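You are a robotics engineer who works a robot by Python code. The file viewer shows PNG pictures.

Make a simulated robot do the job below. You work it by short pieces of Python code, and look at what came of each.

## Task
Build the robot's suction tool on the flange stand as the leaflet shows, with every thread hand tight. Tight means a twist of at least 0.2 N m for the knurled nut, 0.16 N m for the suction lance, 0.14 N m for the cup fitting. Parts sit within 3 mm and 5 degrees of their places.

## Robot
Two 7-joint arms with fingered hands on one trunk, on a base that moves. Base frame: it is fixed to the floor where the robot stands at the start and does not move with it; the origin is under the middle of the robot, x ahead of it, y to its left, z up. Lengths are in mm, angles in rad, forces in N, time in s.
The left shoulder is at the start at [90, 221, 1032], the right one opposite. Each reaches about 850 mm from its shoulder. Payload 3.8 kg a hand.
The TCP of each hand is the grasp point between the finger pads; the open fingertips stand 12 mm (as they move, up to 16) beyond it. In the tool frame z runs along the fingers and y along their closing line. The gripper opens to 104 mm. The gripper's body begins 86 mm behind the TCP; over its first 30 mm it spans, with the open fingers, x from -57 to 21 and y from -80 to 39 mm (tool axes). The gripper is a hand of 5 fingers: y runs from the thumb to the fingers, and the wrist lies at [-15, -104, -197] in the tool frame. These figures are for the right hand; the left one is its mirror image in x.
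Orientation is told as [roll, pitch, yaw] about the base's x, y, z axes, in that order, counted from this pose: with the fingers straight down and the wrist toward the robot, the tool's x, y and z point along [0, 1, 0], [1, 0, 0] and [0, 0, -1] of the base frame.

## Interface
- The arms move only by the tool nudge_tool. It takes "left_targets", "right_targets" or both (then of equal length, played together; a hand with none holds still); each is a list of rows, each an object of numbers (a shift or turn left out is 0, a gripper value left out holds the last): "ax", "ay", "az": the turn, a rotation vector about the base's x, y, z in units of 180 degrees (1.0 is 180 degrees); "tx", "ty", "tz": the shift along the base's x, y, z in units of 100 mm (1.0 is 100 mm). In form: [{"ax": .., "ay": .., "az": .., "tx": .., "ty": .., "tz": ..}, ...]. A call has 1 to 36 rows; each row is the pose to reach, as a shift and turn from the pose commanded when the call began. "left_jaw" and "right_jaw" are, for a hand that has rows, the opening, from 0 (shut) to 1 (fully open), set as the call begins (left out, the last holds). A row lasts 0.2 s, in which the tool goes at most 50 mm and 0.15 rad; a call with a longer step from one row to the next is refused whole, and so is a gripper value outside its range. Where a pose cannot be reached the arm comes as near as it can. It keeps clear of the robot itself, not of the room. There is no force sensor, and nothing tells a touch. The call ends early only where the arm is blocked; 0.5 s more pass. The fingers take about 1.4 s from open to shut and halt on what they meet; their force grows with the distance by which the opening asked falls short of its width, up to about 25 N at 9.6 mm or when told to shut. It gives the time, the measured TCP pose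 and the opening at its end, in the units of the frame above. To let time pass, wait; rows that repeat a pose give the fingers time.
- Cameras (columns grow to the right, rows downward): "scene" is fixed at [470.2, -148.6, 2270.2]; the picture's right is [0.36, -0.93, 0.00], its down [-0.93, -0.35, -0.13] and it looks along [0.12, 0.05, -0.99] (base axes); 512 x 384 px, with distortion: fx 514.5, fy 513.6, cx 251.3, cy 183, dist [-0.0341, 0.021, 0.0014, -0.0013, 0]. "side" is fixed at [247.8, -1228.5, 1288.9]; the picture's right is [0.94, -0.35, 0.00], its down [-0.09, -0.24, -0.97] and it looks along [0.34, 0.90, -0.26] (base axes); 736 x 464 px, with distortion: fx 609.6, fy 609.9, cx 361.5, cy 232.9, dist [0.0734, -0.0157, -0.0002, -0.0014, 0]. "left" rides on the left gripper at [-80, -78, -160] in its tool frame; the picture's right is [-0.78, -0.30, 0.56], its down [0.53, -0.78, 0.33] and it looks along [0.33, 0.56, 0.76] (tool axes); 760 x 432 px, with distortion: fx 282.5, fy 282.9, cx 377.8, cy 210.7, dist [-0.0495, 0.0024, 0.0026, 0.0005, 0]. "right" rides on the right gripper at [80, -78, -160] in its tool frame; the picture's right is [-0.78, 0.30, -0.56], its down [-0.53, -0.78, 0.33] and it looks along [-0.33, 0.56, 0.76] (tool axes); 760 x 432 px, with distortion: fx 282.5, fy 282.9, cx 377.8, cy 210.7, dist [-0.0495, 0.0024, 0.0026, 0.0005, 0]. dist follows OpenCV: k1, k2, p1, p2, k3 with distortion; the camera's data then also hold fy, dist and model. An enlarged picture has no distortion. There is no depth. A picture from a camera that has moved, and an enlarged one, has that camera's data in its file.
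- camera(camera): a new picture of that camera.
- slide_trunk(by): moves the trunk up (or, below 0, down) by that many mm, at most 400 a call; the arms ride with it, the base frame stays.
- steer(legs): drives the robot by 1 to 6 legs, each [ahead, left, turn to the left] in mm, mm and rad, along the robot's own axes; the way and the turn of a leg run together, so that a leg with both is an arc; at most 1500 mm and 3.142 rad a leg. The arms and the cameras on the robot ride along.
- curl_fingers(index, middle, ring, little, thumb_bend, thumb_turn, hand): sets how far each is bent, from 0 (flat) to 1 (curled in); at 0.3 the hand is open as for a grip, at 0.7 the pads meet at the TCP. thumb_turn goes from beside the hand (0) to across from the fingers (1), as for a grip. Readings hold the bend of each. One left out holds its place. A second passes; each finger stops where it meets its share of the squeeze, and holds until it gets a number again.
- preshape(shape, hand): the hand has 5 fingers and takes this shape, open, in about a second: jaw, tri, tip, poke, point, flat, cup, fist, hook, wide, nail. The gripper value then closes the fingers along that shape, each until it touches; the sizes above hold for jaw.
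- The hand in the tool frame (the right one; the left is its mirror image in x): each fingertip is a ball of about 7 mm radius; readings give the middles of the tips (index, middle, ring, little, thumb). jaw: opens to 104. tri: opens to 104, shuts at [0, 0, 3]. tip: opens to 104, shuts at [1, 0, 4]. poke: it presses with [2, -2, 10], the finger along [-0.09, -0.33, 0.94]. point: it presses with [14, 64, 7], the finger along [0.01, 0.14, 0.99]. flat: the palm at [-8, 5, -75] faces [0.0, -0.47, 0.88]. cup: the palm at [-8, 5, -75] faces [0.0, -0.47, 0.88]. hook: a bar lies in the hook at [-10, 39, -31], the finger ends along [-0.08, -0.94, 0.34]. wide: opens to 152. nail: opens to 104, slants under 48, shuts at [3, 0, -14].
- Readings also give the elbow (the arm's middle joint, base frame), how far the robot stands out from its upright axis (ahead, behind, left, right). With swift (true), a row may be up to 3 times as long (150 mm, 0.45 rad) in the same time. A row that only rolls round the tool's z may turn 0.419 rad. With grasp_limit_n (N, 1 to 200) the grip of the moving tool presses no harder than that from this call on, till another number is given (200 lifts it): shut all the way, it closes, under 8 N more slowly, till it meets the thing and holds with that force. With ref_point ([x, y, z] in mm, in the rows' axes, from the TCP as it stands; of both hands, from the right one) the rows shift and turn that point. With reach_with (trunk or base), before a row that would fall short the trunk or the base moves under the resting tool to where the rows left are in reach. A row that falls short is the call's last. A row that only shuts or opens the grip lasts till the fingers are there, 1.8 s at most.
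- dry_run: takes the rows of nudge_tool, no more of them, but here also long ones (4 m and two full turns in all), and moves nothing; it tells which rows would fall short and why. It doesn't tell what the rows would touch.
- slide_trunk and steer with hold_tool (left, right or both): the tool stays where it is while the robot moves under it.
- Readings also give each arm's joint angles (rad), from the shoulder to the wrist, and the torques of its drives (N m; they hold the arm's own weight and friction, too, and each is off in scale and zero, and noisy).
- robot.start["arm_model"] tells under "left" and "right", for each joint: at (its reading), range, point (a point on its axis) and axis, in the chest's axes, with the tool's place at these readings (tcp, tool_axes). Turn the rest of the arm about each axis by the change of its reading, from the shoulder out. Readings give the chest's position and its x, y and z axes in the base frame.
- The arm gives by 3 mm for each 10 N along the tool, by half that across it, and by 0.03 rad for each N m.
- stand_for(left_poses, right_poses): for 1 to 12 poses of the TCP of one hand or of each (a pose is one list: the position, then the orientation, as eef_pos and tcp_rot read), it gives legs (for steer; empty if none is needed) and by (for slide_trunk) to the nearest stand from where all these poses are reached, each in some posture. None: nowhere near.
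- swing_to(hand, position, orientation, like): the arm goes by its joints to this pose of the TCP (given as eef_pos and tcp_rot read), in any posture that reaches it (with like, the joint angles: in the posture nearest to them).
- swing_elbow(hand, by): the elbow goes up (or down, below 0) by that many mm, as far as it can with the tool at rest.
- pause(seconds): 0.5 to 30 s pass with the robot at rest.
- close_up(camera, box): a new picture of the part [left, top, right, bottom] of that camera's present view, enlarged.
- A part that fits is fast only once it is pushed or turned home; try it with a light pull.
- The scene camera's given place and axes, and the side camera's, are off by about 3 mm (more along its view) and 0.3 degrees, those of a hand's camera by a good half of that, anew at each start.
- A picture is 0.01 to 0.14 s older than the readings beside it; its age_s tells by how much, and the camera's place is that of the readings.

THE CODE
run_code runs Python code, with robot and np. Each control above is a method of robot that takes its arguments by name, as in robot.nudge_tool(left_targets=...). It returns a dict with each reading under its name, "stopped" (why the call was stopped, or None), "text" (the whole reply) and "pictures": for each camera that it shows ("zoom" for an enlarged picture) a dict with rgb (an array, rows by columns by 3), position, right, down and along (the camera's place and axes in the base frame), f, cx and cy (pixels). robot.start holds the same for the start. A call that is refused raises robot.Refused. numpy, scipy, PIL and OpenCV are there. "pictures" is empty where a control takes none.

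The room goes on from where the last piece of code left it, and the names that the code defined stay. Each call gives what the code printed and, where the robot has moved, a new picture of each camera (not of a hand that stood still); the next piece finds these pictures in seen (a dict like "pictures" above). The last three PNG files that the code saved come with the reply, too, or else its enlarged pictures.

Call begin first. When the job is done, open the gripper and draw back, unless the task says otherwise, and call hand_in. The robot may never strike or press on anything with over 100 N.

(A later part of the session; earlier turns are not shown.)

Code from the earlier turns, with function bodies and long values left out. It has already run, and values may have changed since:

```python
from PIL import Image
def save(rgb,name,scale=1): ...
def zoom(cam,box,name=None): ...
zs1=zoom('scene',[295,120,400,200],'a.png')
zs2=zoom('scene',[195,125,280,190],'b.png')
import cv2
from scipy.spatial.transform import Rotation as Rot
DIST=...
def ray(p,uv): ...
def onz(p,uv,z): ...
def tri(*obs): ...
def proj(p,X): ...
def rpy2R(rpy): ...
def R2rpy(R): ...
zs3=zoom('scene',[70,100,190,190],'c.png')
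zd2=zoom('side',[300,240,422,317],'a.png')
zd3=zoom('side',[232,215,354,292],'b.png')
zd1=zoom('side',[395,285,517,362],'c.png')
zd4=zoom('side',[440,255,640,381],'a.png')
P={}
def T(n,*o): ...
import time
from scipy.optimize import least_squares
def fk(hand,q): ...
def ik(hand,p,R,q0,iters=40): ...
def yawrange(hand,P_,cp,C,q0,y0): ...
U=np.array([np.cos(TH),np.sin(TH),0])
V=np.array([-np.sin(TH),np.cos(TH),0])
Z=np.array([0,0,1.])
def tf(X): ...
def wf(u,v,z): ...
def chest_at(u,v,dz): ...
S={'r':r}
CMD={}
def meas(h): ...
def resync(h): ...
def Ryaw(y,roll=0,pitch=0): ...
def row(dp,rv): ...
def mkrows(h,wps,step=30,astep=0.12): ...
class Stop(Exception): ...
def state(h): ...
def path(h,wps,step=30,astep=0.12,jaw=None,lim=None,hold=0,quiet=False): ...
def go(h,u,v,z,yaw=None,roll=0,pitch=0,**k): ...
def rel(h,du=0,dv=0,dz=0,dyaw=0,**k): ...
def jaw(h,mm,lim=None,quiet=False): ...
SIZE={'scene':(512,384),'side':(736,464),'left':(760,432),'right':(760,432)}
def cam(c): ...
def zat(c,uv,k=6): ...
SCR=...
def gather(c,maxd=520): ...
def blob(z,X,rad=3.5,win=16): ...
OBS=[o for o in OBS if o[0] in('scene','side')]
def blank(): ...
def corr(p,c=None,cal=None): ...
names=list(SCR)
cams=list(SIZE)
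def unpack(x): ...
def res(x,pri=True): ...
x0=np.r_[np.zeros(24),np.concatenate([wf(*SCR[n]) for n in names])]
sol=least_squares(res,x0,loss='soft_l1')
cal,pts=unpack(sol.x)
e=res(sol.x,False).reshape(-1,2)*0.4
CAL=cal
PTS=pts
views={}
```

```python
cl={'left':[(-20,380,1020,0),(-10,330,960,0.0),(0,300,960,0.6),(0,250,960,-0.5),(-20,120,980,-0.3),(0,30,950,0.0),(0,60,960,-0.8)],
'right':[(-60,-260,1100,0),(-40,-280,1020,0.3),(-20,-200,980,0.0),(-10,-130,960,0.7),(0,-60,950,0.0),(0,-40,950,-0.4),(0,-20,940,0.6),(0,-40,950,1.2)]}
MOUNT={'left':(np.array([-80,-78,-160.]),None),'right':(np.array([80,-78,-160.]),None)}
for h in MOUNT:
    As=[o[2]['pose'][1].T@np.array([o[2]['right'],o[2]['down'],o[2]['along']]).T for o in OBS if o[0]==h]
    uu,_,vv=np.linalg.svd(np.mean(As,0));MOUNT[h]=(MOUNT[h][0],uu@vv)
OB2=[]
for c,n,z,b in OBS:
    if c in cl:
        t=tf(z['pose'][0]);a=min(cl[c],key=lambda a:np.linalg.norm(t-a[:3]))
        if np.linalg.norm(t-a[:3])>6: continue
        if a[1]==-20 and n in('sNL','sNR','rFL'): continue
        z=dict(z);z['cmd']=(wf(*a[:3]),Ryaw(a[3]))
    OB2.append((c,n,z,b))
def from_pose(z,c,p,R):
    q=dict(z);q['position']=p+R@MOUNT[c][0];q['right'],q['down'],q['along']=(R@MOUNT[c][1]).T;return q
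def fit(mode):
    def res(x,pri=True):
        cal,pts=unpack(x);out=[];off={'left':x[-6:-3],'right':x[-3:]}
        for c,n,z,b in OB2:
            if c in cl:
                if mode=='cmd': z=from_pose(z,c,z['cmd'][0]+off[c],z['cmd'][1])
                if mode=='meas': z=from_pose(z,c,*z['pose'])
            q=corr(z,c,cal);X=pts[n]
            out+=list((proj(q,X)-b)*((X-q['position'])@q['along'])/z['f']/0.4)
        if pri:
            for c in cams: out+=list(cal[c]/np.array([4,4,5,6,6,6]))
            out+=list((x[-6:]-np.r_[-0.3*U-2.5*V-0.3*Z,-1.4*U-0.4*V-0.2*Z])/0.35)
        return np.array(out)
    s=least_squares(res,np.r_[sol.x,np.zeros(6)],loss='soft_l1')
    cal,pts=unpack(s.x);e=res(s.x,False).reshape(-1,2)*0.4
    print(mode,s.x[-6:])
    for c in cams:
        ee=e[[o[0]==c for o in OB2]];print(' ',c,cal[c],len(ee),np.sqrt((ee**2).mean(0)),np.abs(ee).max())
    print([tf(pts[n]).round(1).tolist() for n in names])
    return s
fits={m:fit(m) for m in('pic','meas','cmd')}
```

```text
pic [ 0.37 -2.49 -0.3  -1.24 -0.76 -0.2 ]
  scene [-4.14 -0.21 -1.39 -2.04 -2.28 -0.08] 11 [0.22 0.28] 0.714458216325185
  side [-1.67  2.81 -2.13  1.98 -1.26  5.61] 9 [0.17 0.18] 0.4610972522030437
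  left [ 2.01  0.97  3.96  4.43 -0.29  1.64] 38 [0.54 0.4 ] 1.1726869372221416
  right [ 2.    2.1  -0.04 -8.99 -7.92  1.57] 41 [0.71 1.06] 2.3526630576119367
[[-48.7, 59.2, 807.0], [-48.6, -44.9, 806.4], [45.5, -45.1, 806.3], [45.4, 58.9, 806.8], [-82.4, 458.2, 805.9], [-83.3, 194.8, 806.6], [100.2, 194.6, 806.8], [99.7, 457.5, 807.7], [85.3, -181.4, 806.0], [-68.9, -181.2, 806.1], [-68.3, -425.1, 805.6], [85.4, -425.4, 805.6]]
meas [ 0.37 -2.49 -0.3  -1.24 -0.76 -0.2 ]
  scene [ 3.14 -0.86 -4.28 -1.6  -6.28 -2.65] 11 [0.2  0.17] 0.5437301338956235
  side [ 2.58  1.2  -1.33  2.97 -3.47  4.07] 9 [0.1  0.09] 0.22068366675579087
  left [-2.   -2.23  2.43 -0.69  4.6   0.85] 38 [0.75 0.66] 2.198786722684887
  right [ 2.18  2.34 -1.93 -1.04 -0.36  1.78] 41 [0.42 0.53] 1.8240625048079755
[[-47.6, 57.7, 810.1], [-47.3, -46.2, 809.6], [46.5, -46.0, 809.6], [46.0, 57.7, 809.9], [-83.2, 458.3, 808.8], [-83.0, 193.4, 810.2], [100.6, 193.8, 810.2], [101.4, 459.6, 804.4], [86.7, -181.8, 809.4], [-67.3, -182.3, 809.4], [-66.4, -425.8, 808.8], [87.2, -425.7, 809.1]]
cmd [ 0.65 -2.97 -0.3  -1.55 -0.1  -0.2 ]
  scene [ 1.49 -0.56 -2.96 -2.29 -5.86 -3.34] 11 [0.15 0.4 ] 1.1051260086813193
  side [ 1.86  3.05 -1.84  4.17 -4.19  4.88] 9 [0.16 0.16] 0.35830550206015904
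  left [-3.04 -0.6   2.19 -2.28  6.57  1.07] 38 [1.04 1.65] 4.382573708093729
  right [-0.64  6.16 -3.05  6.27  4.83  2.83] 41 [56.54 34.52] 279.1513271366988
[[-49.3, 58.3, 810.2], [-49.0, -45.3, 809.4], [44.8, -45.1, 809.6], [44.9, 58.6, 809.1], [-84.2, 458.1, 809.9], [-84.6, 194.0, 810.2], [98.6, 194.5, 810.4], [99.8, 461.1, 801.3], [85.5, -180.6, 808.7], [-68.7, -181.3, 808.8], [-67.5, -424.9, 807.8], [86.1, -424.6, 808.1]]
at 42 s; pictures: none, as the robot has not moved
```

```python
def avgpose(z,c):
    A=np.array([z['right'],z['down'],z['along']]).T;uu,_,vv=np.linalg.svd(A);A=uu@vv
    Rp=A@MOUNT[c][1].T;pp=z['position']-Rp@MOUNT[c][0]
    p,R=z['pose']
    Rm=Rot.from_rotvec(0.5*Rot.from_matrix(Rp@R.T).as_rotvec()).as_matrix()@R
    return (p+pp)/2,Rm
OB3=[];vk=[]
for c,n,z,b in OBS:
    vi=None
    if c in cl:
        t=tf(z['pose'][0])
        if abs(t[1]+21)<2 and n in('sNL','sNR','rFL'): continue
        if t[2]>1140: continue
        k=(c,tuple(t.round(1)))
        if k not in vk: vk.append(k)
        vi=vk.index(k);z=dict(z);z['ap']=avgpose(z,c)
    OB3.append((c,n,z,b,vi))
nb=24+3*len(names)
def res3(x,pri=True):
    cal,pts=unpack(x);out=[];dv=x[nb:].reshape(-1,6)
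    for c,n,z,b,vi in OB3:
        if vi is not None:
            p,R=z['ap'];z=from_pose(z,c,p+dv[vi,:3],Rot.from_rotvec(dv[vi,3:]/1000).as_matrix()@R)
        q=corr(z,c,cal);X=pts[n];v=X-q['position'];d=v@q['along']
        uv=np.array([q['cx']+q['f']*(v@q['right'])/d,q['cy']+q['f']*(v@q['down'])/d])
        out+=list((uv-b)*d/z['f']/0.15)
    if pri:
        for c in cams: out+=list(cal[c]/(np.array([2,2,2.5,3.5,3.5,3.5]) if c in cl else np.array([4,4,5,6,6,6])))
        out+=list((dv/np.array([.5,.5,.5,2,2,2])).ravel())
        zz=np.array([pts[n][2] for n in names]);out+=list((zz-zz.mean())/0.2)
    return np.array(out)
t0=time.time()
s3=least_squares(res3,np.r_[sol.x,np.zeros(6*len(vk))],loss='soft_l1',max_nfev=25)
CAL,PTS=unpack(s3.x);e=res3(s3.x,False).reshape(-1,2)*0.15
for c in cams:
    ee=e[[o[0]==c for o in OB3]];print(' ',c,CAL[c],len(ee),np.sqrt((ee**2).mean(0)),np.abs(ee).max())
for n in names: print(n,tf(PTS[n]))
print(s3.x[nb:].reshape(-1,6).std(0),time.time()-t0)
a2,b2=corr(zs2,'scene'),corr(zd2,'side');a3,b3=corr(zs3,'scene'),corr(zd3,'side');a1,b1=corr(zs1,'scene'),corr(zd1,'side');b4=corr(zd4,'side')
def T(n,*o):
    x,e=tri(*o);P[n]=x;print(n,tf(x),e)
T('studL_top',(a2,(191,164)),(b2,(316,100)))
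T('studR_top',(a2,(314,176)),(b2,(408,138)))
T('pin_top',(a2,(257,143)),(b2,(394,137)))
T('studL_bot',(a2,(194,176)),(b2,(317,160)))
T('studR_bot',(a2,(315,188)),(b2,(409,199)))
T('brass_top',(a3,(377,117)),(b3,(569,185)))
T('holeL',(a3,(210,105)),(b3,(434,157)))
T('holeR',(a3,(295,113.5)),(b3,(500,185)))
T('holeP',(a3,(255.5,88)),(b3,(494,166)))
T('dow1',(a3,(90,91)),(b3,(347,100)))
T('dow2',(a3,(124,95)),(b3,(372,111)))
T('bar_NL',(a3,(68,130)),(b3,(286,123)))
T('bar_NR',(a3,(407,161)),(b3,(545,236)))
T('bar_FR',(a3,(415,87)),(b3,(645,216)))
T('bar_FL',(a3,(78,56)),(b3,(381,106)))
T('ring',(a3,(134,215)),(b3,(237,184)))
T('lens',(a3,(331,220)),(b3,(392,131)))
T('nut1',(a1,(165,280.5)),(b1,(196,242)))
T('nut2',(a1,(330.5,274)),(b1,(453,340)))
T('cup',(a1,(77,237)),(b1,(127.5,135)))
T('sleeve',(a1,(107,158)),(b1,(274,152)))
T('fit_top',(a1,(250,194)),(b1,(431,220)))
T('peg1',(a1,(116.5,138)),(b1,(317,171)))
T('peg2',(a1,(248,151)),(b1,(492,251)))
T('lance_top',(a1,(442,116)),(b4,(277.5,39)))
T('lance_sh',(a1,(431,125)),(b4,(275.5,90)))
```

```text
scene [-0.83 -1.47 -3.59 -2.43 -4.06 -1.84] 11 [0.05 0.05] 0.12415348751931471
  side [ 0.12  0.26 -1.    1.47 -2.31  3.22] 9 [0.04 0.03] 0.08280383079793964
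  left [ 0.47 -0.38  2.48  2.07 -0.19 -0.27] 38 [0.03 0.06] 0.279334769510599
  right [ 0.36  2.09 -1.72 -4.13  0.88  0.33] 41 [0.13 0.07] 0.5665814907262173
sNL [-48.15  58.35 808.56]
sNR [-48.   -45.56 808.51]
sFR [ 45.97 -45.44 808.52]
sFL [ 45.77  58.46 808.57]
lNL [-83.56 457.83 808.53]
lNR [-83.31 194.16 808.5 ]
lFR [100.5  194.35 808.55]
lFL [100.08 457.87 808.53]
rFL [  86.08 -181.27  808.47]
rNL [ -67.84 -181.5   808.5 ]
rNR [ -67.46 -425.39  808.56]
rFR [  86.33 -425.32  808.61]
[0.41 0.3  0.58 1.   0.85 1.13] 41.694390058517456
studL_top [ -0.65  35.6  878.35] [0.28, 0.28]
studR_top [ -0.44 -22.34 878.23] [0.01, 0.01]
pin_top [ 14.31   6.33 868.38] [0.15, 0.15]
studL_bot [ -1.53  34.95 854.77] [0.27, 0.27]
studR_bot [ -1.37 -23.07 855.  ] [0.66, 0.66]
brass_top [ 60.05 238.54 845.44] [0.12, 0.12]
holeL [ 60.54 355.02 831.4 ] [0.11, 0.11]
holeR [ 60.26 296.87 831.69] [0.12, 0.12]
holeP [ 75.13 325.93 831.32] [0.04, 0.04]
dow1 [ 59.82 433.81 841.75] [0.07, 0.07]
dow2 [ 59.74 410.59 841.35] [0.31, 0.31]
bar_NL [ 34.16 448.37 831.37] [0.26, 0.26]
bar_NR [ 34.58 217.66 832.17] [0.4, 0.4]
bar_FR [ 86.11 218.39 831.64] [0.24, 0.24]
bar_FL [ 85.87 448.63 831.39] [0.46, 0.46]
ring [-17.99 399.14 821.77] [0.11, 0.11]
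lens [-18.41 252.92 879.44] [0.27, 0.27]
nut1 [ -35.78 -258.05  823.77] [0.08, 0.08]
nut2 [ -22.23 -355.82  823.66] [0.08, 0.08]
cup [ -16.8  -202.55  836.97] [0.27, 0.27]
sleeve [  34.78 -217.62  823.51] [0.12, 0.12]
fit_top [  20.09 -303.44  832.57] [0.72, 0.72]
peg1 [  49.29 -223.25  815.03] [0.17, 0.17]
peg2 [  49.28 -302.98  814.46] [0.28, 0.28]
lance_top [  49.04 -382.96  958.05] [0.07, 0.07]
lance_sh [  49.26 -383.46  932.59] [0.14, 0.14]
at 42 s; pictures: none, as the robot has not moved
```

```python
CMD['left']=(CMD['left'][0]-0.3*U-2.5*V-0.3*Z,CMD['left'][1]);CMD['right']=(CMD['right'][0]-1.4*U-0.4*V-0.2*Z,CMD['right'][1])
go('right',-60,-180,1060,0.2)
r=robot.slide_trunk(by=80);S['r']=r;print(r['text'])
```

```text
right uvz [ -59.42 -180.51 1061.1 ] yaw 0.198 err uvz [ 0.58 -0.51  1.1 ] rot(mrad) [ 4. -6. -2.] w 27.1
clock: 45.8
left_eef_pos: [592.3, 292.2, 1078.0]
left_tcp_rot: [-0.001, -0.004, 0.266]
left_grip_width: 103.3
left_shape: jaw
left_bend: [0.3, 0.3, 0.3, 0.3, 0.3, 0.97]
left_fingertips: [[-6.2, 57.3, 3.7], [10.4, 60.1, 4.2], [28.7, 60.1, -0.5], [42.3, 56.7, -19.1], [0.4, -58.9, 2.3]]
left_joint angles: [1.58, 0.969, -0.813, 2.204, 1.232, -1.841, 1.016]
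left_joint torques: [10.54, 0.82, 6.16, -0.66, -0.5, 0.43, 0.08]
left_elbow: [315.7, 496.9, 1095.0]
right_eef_pos: [688.2, -209.3, 1138.1]
right_tcp_rot: [0.001, -0.002, 0.469]
right_grip_width: 27.1
right_shape: tri
right_bend: [0.6, 0.6, 0.95, 0.96, 0.6, 1.0]
right_fingertips: [[8.8, 20.2, 4.3], [-8.7, 20.6, 4.4], [-24.6, -7.2, -56.0], [-36.4, -8.1, -62.3], [0.3, -20.5, 3.2]]
right_joint angles: [1.276, 1.401, -0.288, 2.061, 1.62, -1.726, 0.405]
right_joint torques: [8.16, 4.27, 6.51, -1.59, -0.2, 0.56, 0.01]
right_elbow: [456.1, -454.3, 1104.4]
trunk travel left (down, up): [-192.0, 265.0]
robot x, y, heading: [194.9, -1.1, 0.265]
stands out: [533.0, 361.0, 526.0, 579.0]
chest position: [221.8, 5.1, 1115.5]
chest axes: [[0.9478, 0.2594, -0.1851], [-0.264, 0.9645, 0.0], [0.1786, 0.0489, 0.9827]]
at 46 s; pictures: scene, right, left, side
```

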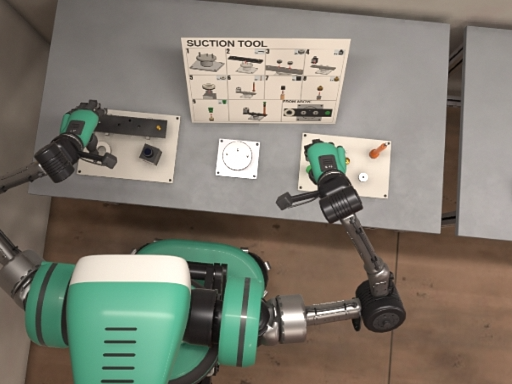

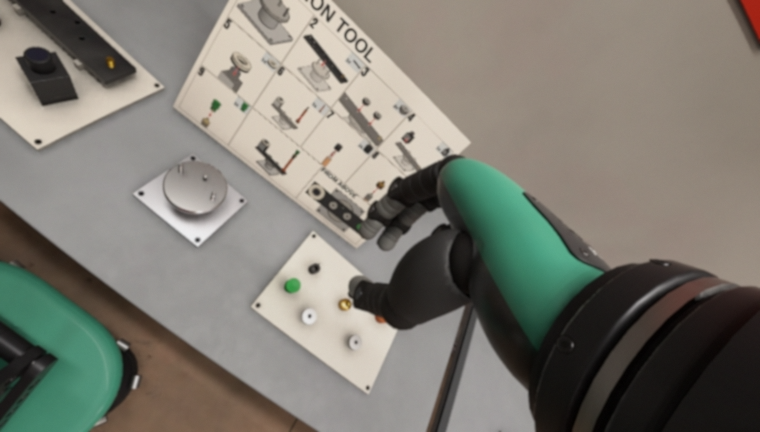

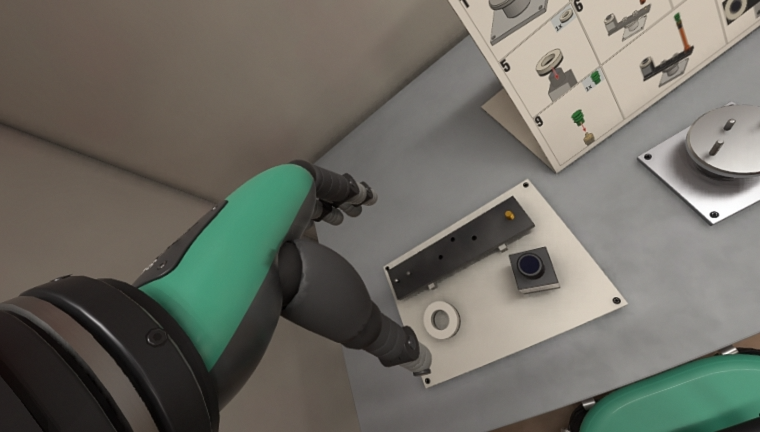

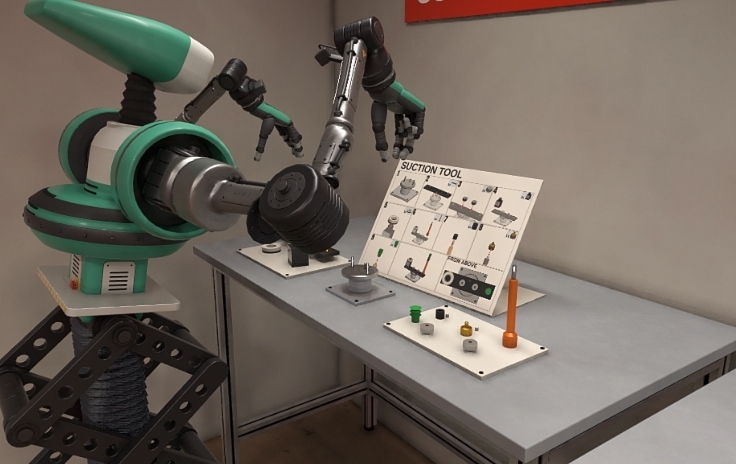

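```python
r=robot.swing_elbow(hand='right',by=130);S['r']=r;print(r['right_elbow'],r['right_joint angles'],r['stopped'])
r=robot.preshape(shape='tri',hand='left');S['r']=r
for h in('left','right'):
    CMD[h]=(meas(h)[0],CMD[h][1])
go('left',60,331,960,0,jaw=78/104)
go('left',60,331,885,0)
def hz(c,uv,k=4):
    z=zat(c,uv,k)
    if c in('left','right'):
        p,R=avgpose(z,c);z=from_pose(z,c,p,R);z['hp']=(p,R)
    return corr(z,c)
def zoomat(c,X,k=4):
    if c in('left','right'):
        p,R=meas(c);f,fy,cx,cy,d=DIST[c]
        q=corr(from_pose({'f':f,'fy':fy,'cx':cx,'cy':cy,'dist':d},c,p,R),c)
    else: q=FIX[c]
    return hz(c,proj(q,X),k)
FIX={c:corr(cam(c),c) for c in('scene','side')}
def circ(C_,r,n=48,R=np.eye(3)): return [np.array(C_)+R@np.array([r*np.cos(a),r*np.sin(a),0]) for a in np.linspace(0,2*np.pi,n+1)]
def show(z,name,curves=(),pts=(),gain=1.0,gamma=1.0,scale=1):
    im=np.clip(255*(z['rgb']/255.*gain)**gamma,0,255).astype(np.uint8)
    if scale!=1: im=cv2.resize(im,None,fx=scale,fy=scale,interpolation=cv2.INTER_CUBIC)
    im=np.ascontiguousarray(im)
    f=lambda X:(proj(z,X)+0.5)*scale-0.5
    for cv in curves:
        q=np.array([f(X) for X in cv]);cv2.polylines(im,[np.round(q*16).astype(np.int32)],False,(255,0,255),1,cv2.LINE_AA,4)
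    for X in pts:
        x,y=np.round(f(X)).astype(int);cv2.drawMarker(im,(int(x),int(y)),(255,0,0),cv2.MARKER_CROSS,9,1)
    Image.fromarray(im).save(name)
z=zoomat('left',wf(60,326,831),3);show(z,'a.png',[circ(P[k],3.3) for k in('holeL','holeR','holeP')],gamma=0.7)
z=zoomat('left',wf(-18,253,850),3);zcamL=z;show(z,'b.png',pts=[P['lens']],gamma=0.7)
z=zoomat('side',wf(60,331,850),6);show(z,'c.png',gamma=0.8)
```

```text
[428.9, -465.5, 1141.0] [1.801, 1.513, -0.902, 2.07, 1.688, -1.6, 0.393] None
left uvz [ 60.21 330.45 960.4 ] yaw -0.004 err uvz [ 0.21 -0.55  0.4 ] rot(mrad) [-1. -6. -4.] w 77.2
left uvz [ 60.83 331.21 889.1 ] yaw -0.002 err uvz [0.83 0.21 4.1 ] rot(mrad) [-1. -6. -2.] w 77.1
at 52 s; pictures: scene, left, side, a.png, b.png, c.png
```

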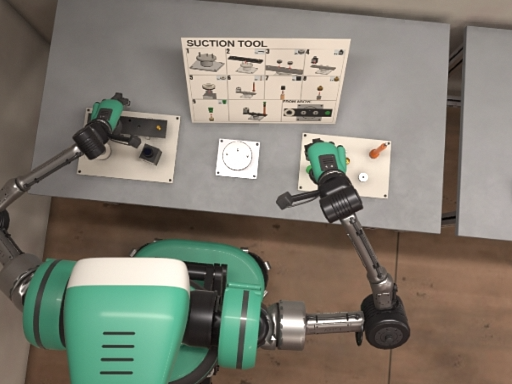

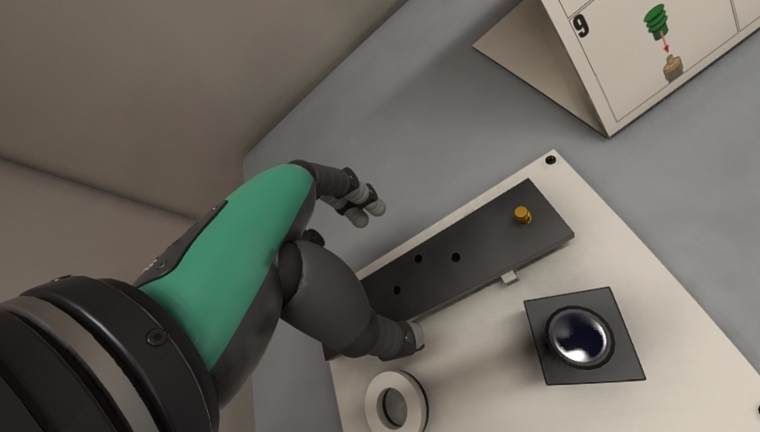

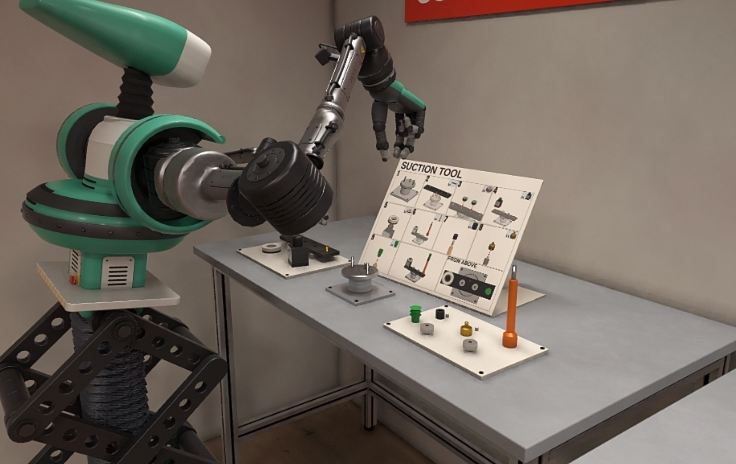

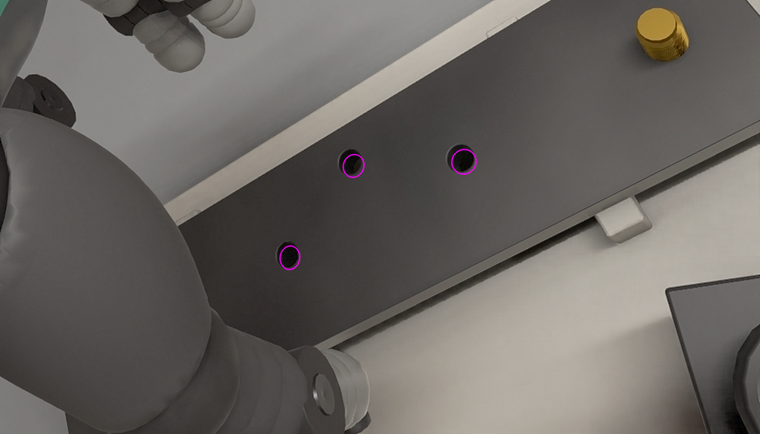

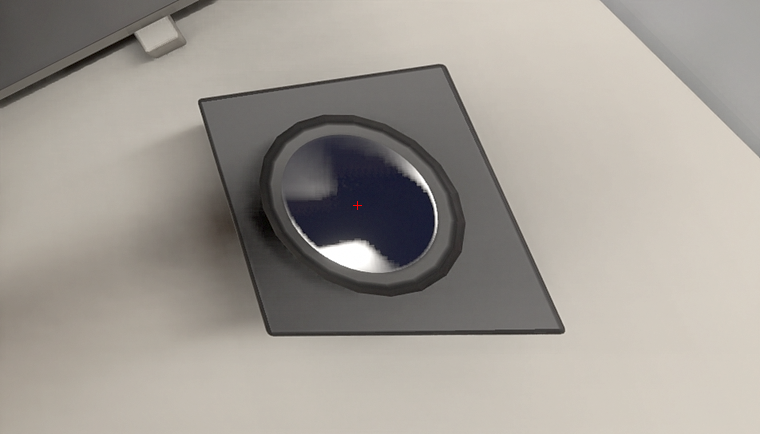

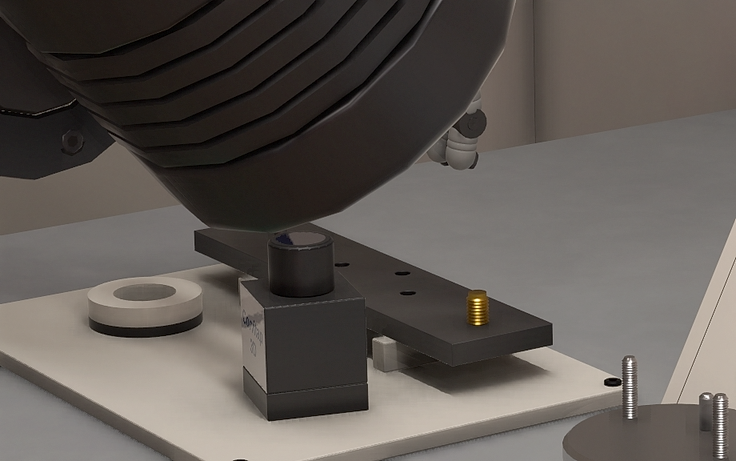

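```python
def settle(h,t=0.5):
    r=robot.pause(seconds=t);S['r']=r;print(state(h),r['chest position'])
settle('left')
go('right',-120,-260,1200,0.0)
r=robot.swing_elbow(hand='right',by=130);S['r']=r;print(r['right_elbow'],r['right_joint angles'],r['stopped'])
print(state('left'))
go('left',60.2,331,850,0,step=15,hold=2)
go('left',60.2,331,831,0,step=8,hold=2)
print(S['r']['left_fingertips'])
def tips(h,idx=(0,1,4)):
    p,R=meas(h);return [p+R@np.array(S['r'][h+'_fingertips'][i]) for i in idx]
print([tf(t) for t in tips('left')])
z=zoomat('left',wf(60,326,831),2.5);show(z,'a.png',[circ(P[k],3.7) for k in('holeL','holeR','holeP')],tips('left'),gamma=0.7)
z=zoomat('side',wf(60,331,850),6);show(z,'c.png',pts=tips('left'),gamma=0.8)
```

```text
left uvz [ 60.93 331.18 889.1 ] yaw -0.002 err uvz [0.93 0.18 4.1 ] rot(mrad) [-1. -6. -2.] w 77.1 [218.0, 5.3, 1126.1]
right uvz [-119.22 -260.85 1201.1 ] yaw -0.003 err uvz [ 0.78 -0.85  1.1 ] rot(mrad) [-2. -3. -3.] w 27.1
[271.0, -446.9, 1267.7] [0.958, 2.264, -0.251, 1.963, 2.197, -1.276, 0.154] None
left uvz [ 62.86 330.66 886.8 ] yaw -0.002 err uvz [ 2.86 -0.34  1.8 ] rot(mrad) [-1. -6. -2.] w 77.1
left uvz [ 60.96 331.69 852.3 ] yaw -0.004 err uvz [0.76 0.69 2.3 ] rot(mrad) [-1. -4. -4.] w 77.1
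left uvz [ 61.9  331.33 832.6 ] yaw -0.002 err uvz [1.7  0.33 1.6 ] rot(mrad) [-1. -6. -2.] w 77.1
[[-8.1, 45.6, 3.8], [8.6, 45.7, 4.1], [25.4, -7.5, -55.9], [37.0, -9.4, -62.1], [-0.1, -47.3, 2.9]]
[array([107.51, 323.14, 829.08]), array([107.64, 339.84, 828.77]), array([ 14.62, 331.32, 829.42])]
at 59 s; pictures: scene, right, left, side, a.png, c.png
```

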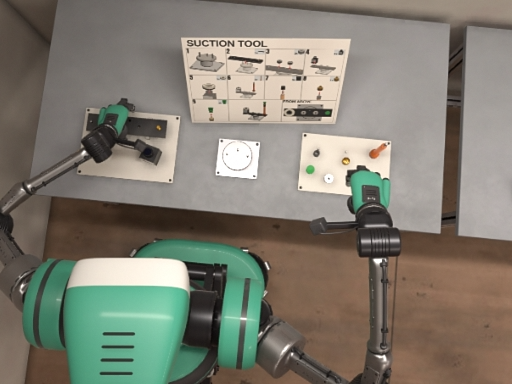

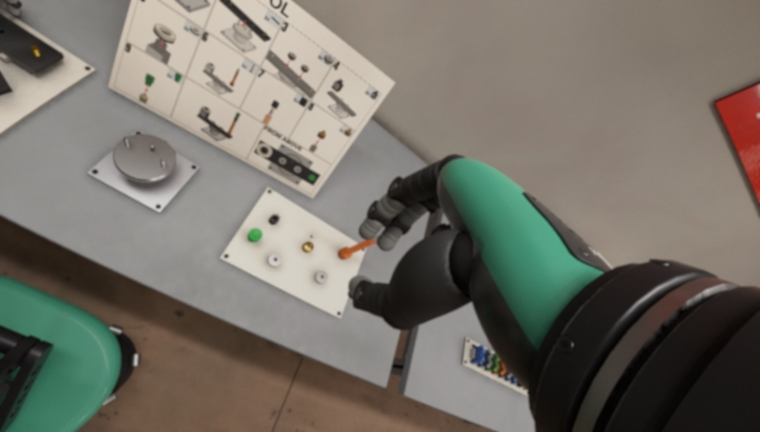

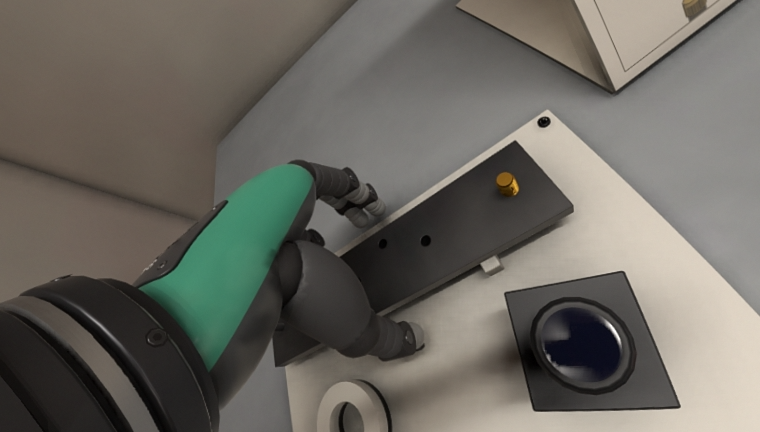

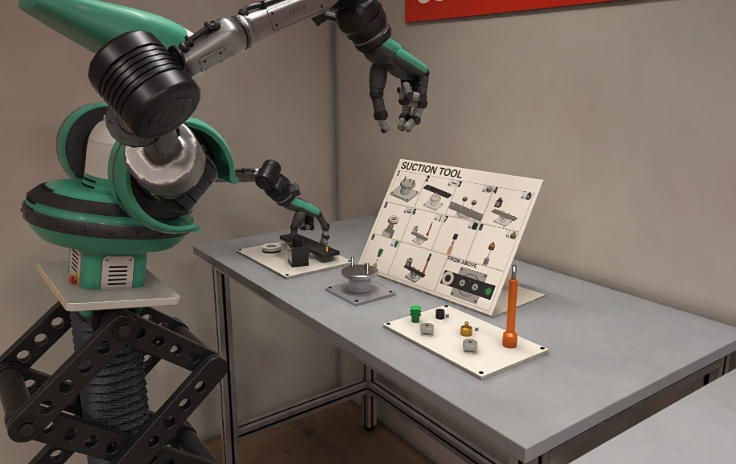

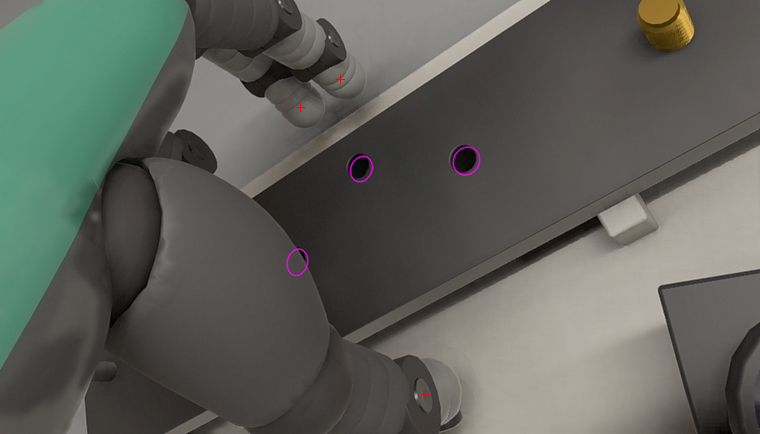

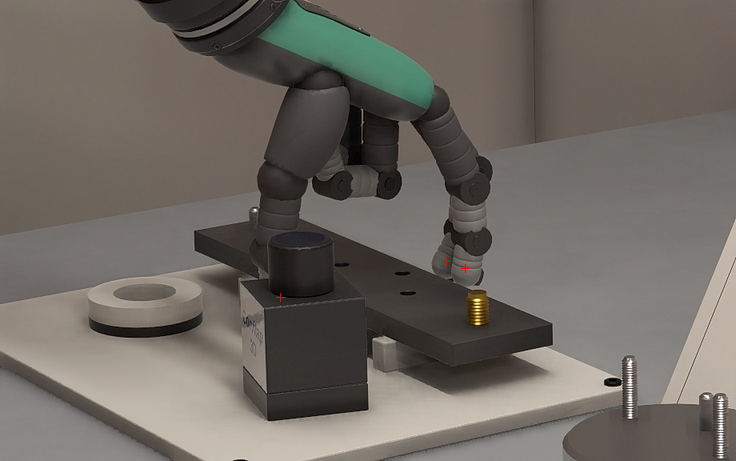

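```python
rel('left',du=-1.0,dz=-2.5,hold=2)
jaw('left',60)
jaw('left',0,lim=200)
print([tf(t) for t in tips('left')])
z=zoomat('left',wf(60,326,831),2.5);show(z,'a.png',[circ(P[k],3.7) for k in('holeL','holeR','holeP')],tips('left'),gamma=0.7)
z=zoomat('side',wf(60,331,850),6);show(z,'c.png',pts=tips('left'),gamma=0.8)
```

```text
left uvz [ 60.43 330.49 829.2 ] yaw -0.002 err uvz [ 1.23 -0.51  0.7 ] rot(mrad) [-1. -6. -2.] w 77.1
left uvz [ 60.4 330.4 829.3] yaw -0.002 err uvz [ 1.2 -0.6  0.8] rot(mrad) [-1. -6. -2.] w 59.7 [[-8.4, 36.9, 4.6], [9.0, 36.7, 4.2], [24.3, -7.3, -55.1], [35.6, -8.0, -62.4], [-0.2, -38.1, 2.5]]
left uvz [ 60.3  330.42 829.2 ] yaw -0.004 err uvz [ 1.1  -0.58  0.7 ] rot(mrad) [-1. -6. -4.] w 41.9 [[-7.6, 29.5, 3.9], [8.5, 29.6, 3.9], [25.2, -6.3, -60.8], [35.8, -8.4, -67.0], [0.2, -29.0, 2.4]]
[array([ 89.8 , 322.7 , 825.48]), array([ 89.96, 338.8 , 825.47]), array([ 31.32, 330.73, 826.63])]
at 62 s; pictures: scene, left, side, a.png, c.png
```

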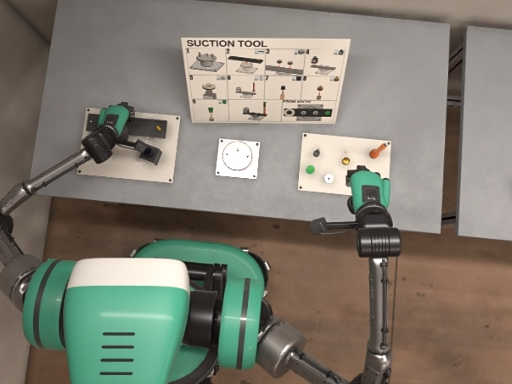

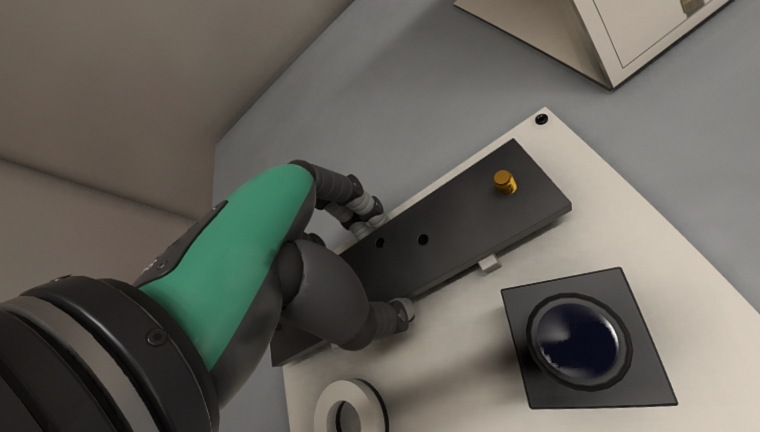

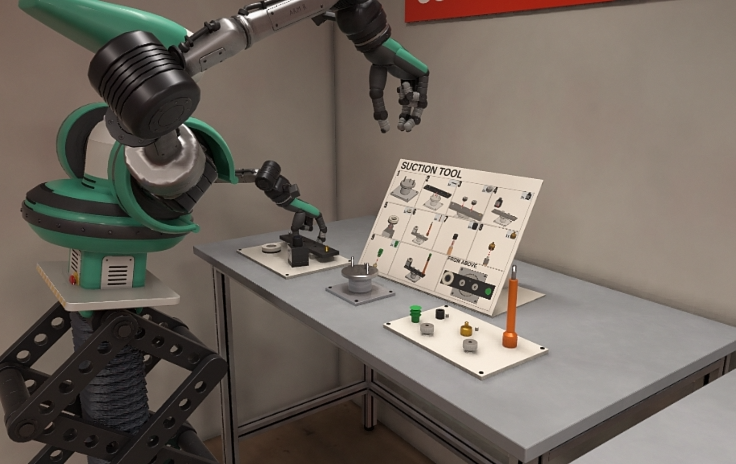

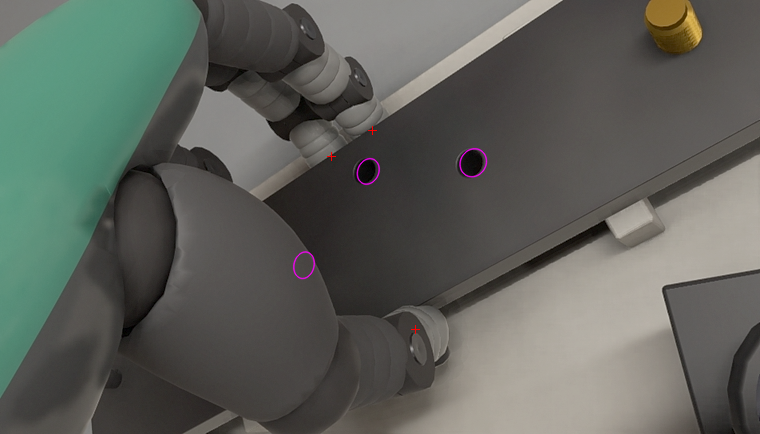

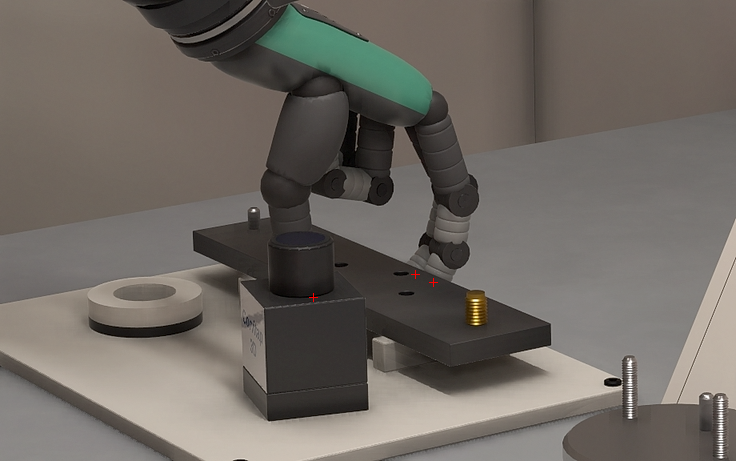

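```python
rel('left',dz=20,step=4,hold=1)
print(S['r']['left_fingertips'])
z=zoomat('side',wf(60,331,850),6);show(z,'b.png',gamma=0.8)
rel('left',dz=70,step=12,hold=1)
print(S['r']['left_fingertips'])
z=zoomat('side',wf(60,331,900),6);show(z,'c.png',gamma=0.8)
```

```text
left uvz [ 59.36 328.5  850.3 ] yaw -0.004 err uvz [ 0.16 -2.5   1.8 ] rot(mrad) [-1. -6. -4.] w 41.1
[[-7.6, 29.5, 3.9], [8.5, 29.6, 3.9], [25.2, -5.0, -64.1], [37.0, -6.0, -70.2], [0.2, -29.0, 2.4]]
left uvz [ 61.4 329.5 919.2] yaw -0.002 err uvz [ 2.2 -1.5  0.7] rot(mrad) [-1. -6. -2.] w 41.1
[[-7.6, 29.5, 3.9], [8.5, 29.6, 3.9], [25.2, -5.0, -64.1], [37.0, -6.0, -70.2], [0.2, -29.0, 2.4]]
at 65 s; pictures: scene, left, side, b.png, c.png
```

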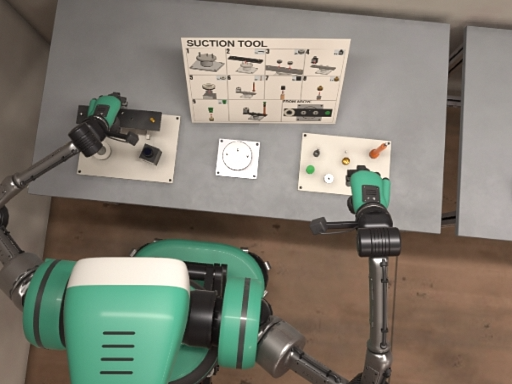

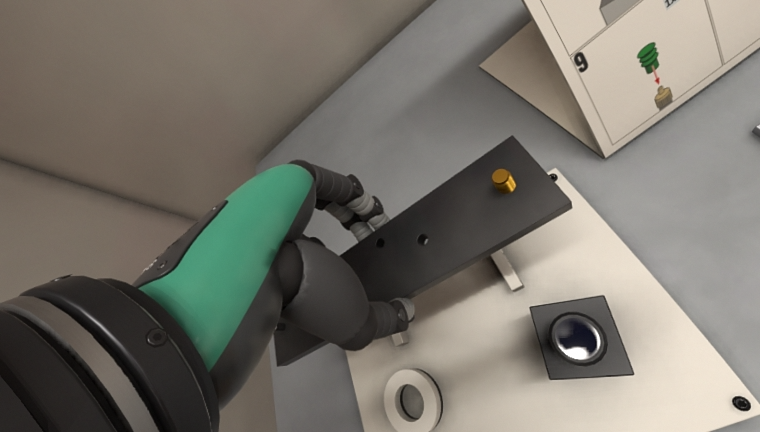

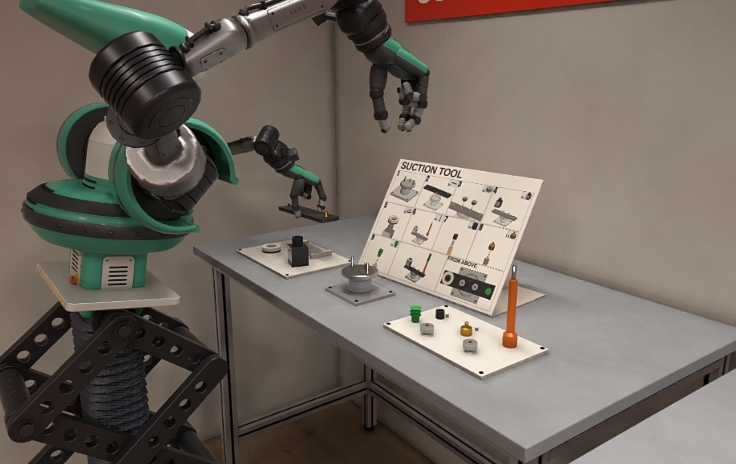

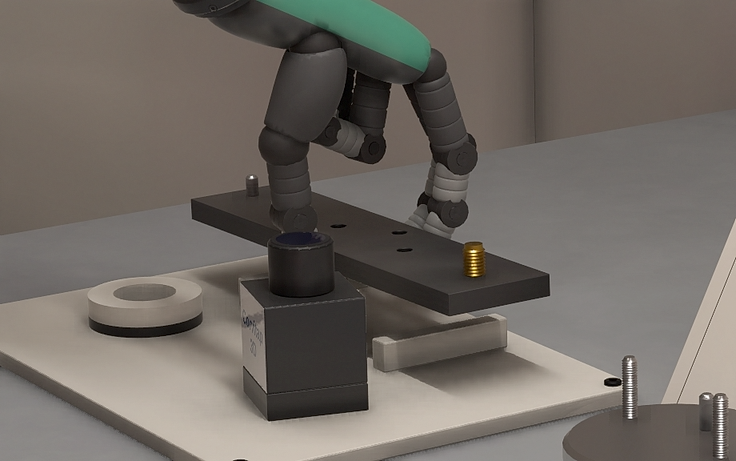

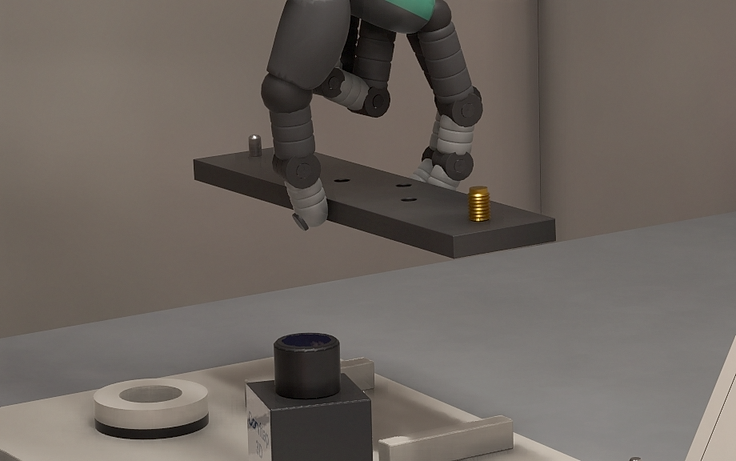

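```python
go('left',-2.2,11.5,918,0,step=20,hold=1)
go('left',-2.2,11.5,891,0,step=6,hold=2)
za=zoomat('scene',wf(-1,-50,890),4);show(za,'a.png',gamma=0.8,scale=2)
zb=zoomat('side',wf(-1,0,880),4.5);show(zb,'b.png',gamma=0.8,scale=1.5)
zc=zoomat('left',wf(-1,-20,885),2.5);show(zc,'c.png',gamma=0.7,scale=1.5)
```

```text
left uvz [ -1.75  11.06 917.8 ] yaw -0.002 err uvz [ 0.45 -0.44 -0.2 ] rot(mrad) [ 1. -4. -2.] w 39.8
left uvz [ -1.19  11.21 890.8 ] yaw -0.002 err uvz [ 1.01 -0.29 -0.2 ] rot(mrad) [ 1. -4. -2.] w 39.8
at 71 s; pictures: scene, left, side, a.png, b.png, c.png
```

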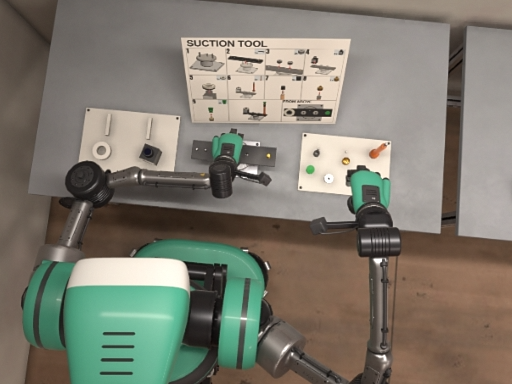

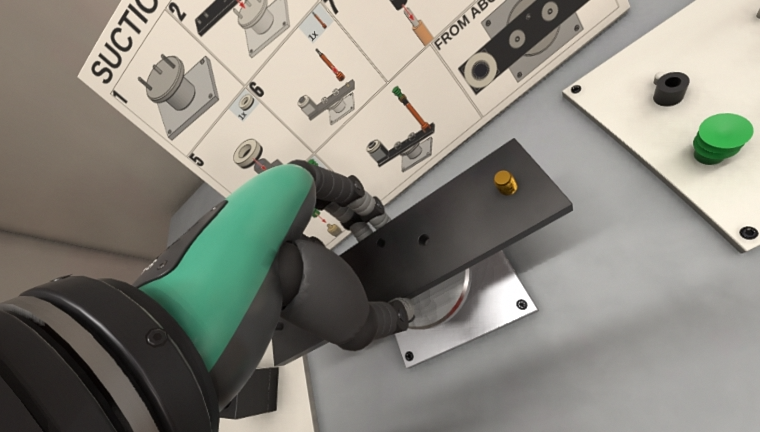

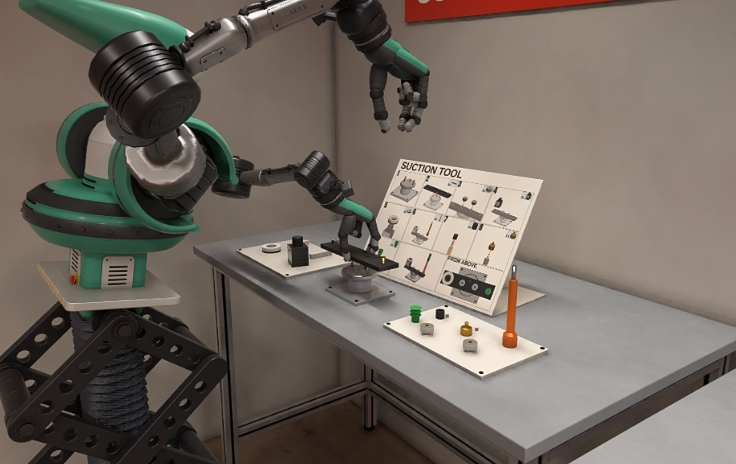

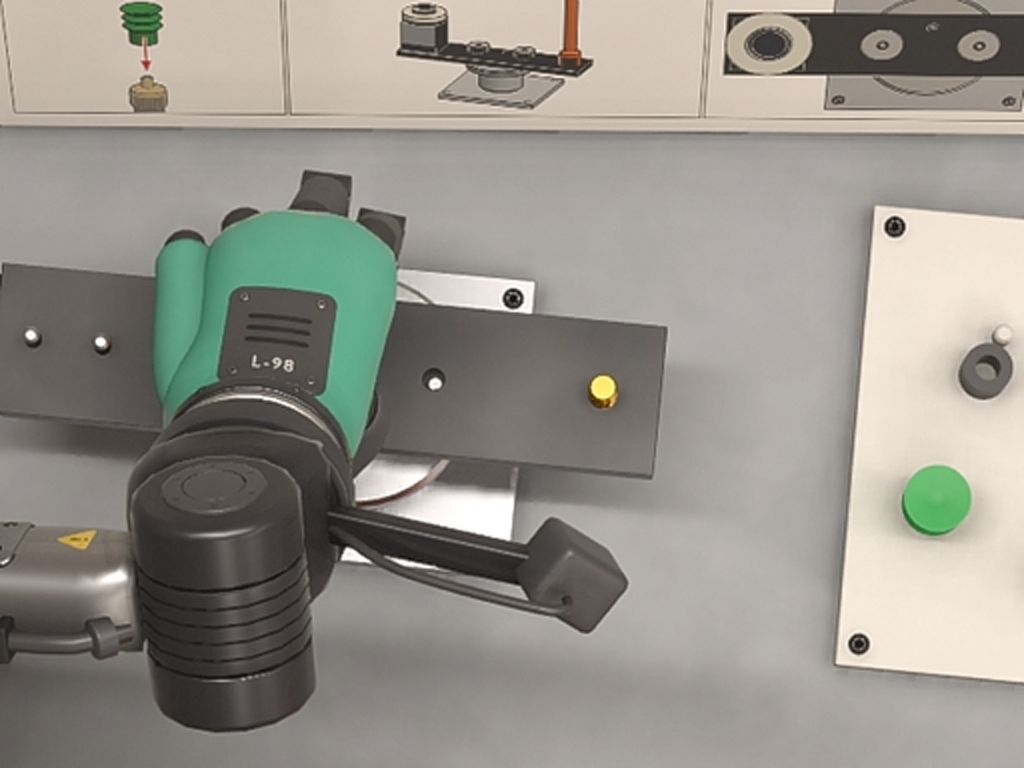

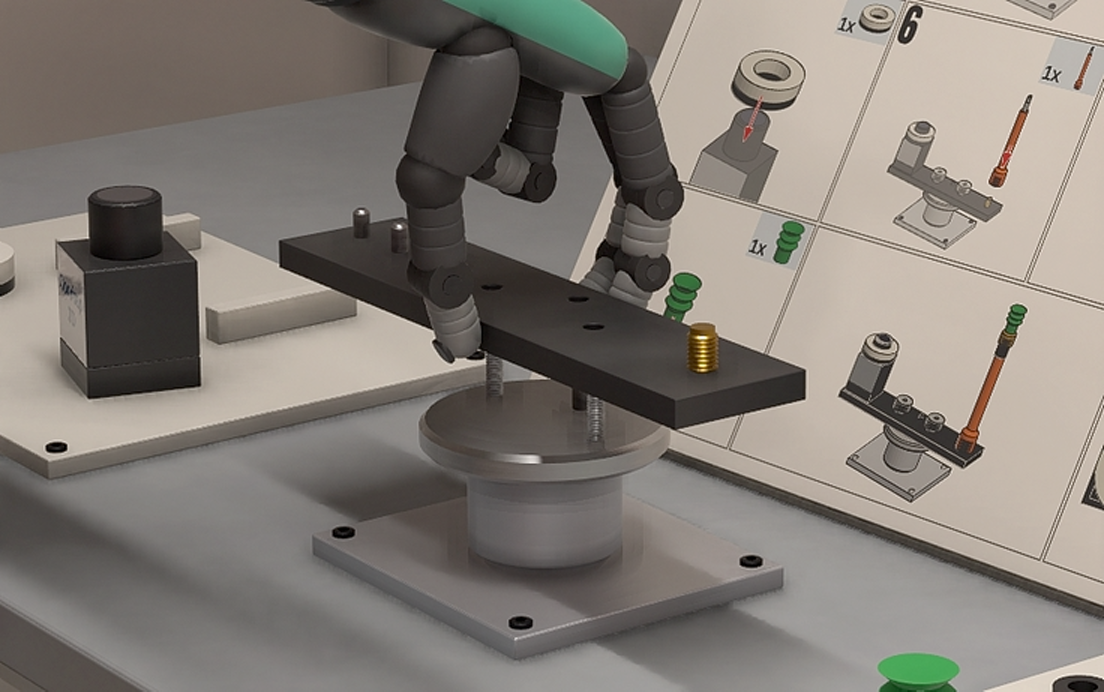

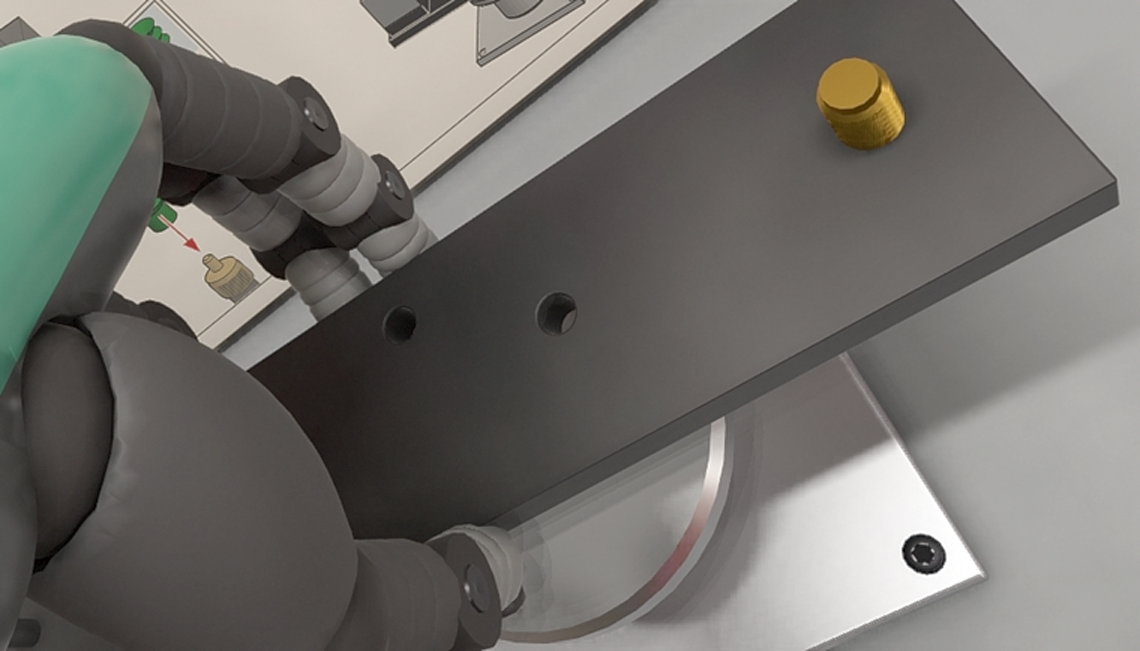

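```python
def px(uv,s): return ((uv[0]+0.5)/s-0.5,(uv[1]+0.5)/s-0.5)
def cmpf(n,*o):
    x,e=tri(*o);d=tf(x)-tf(P[n]);print(n,tf(x),e,'shift',d);return x
cmpf('holeR',(za,px((434,379),2)),(zb,px((593.5,326.5),1.5)))
cmpf('brass_top',(za,px((603,388),2)),(zb,px((703,327),1.5)))
cmpf('dow1',(za,px((31,335),2)),(zb,px((361,210),1.5)))
cmpf('dow2',(za,px((100,342),2)),(zb,px((398.5,225),1.5)))
cmpf('bar_NR',(za,px((653,477),2)),(zb,px((675,402),1.5)))
cmpf('bar_FR',(za,px((667,326),2)),(zb,px((805,371),1.5)))
print('needed shift',np.array([-1.1-60.4,6.45-325.95]))
print('stud via hole',tf(onz(za,px((434.5,383),2),878.3)))
for n,uv in(('holeL',(492,286.5)),('holeP',(578.5,299))): print(n,tf(onz(zb,px(uv,1.5),893.5)))
```

```text
holeR [ -1.87 -22.3  893.23] [0.01, 0.01] shift [ -62.14 -319.17   61.54]
brass_top [ -1.85 -79.98 907.47] [0.14, 0.14] shift [ -61.89 -318.52   62.03]
dow1 [ -1.72 115.53 901.52] [0.07, 0.07] shift [ -61.54 -318.28   59.77]
dow2 [ -1.77  91.86 901.45] [0.0, 0.0] shift [ -61.51 -318.73   60.1 ]
bar_NR [ -28.19 -100.02  893.29] [0.18, 0.18] shift [ -62.77 -317.69   61.12]
bar_FR [ 23.99 -99.68 893.24] [0.29, 0.29] shift [ -62.11 -318.07   61.6 ]
needed shift [ -61.5 -319.5]
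stud via hole [ -0.55 -22.16 878.3 ]
holeL [ -3.02  33.63 893.5 ]
holeP [ 11.81   4.72 893.5 ]
at 71 s; pictures: none, as the robot has not moved
```

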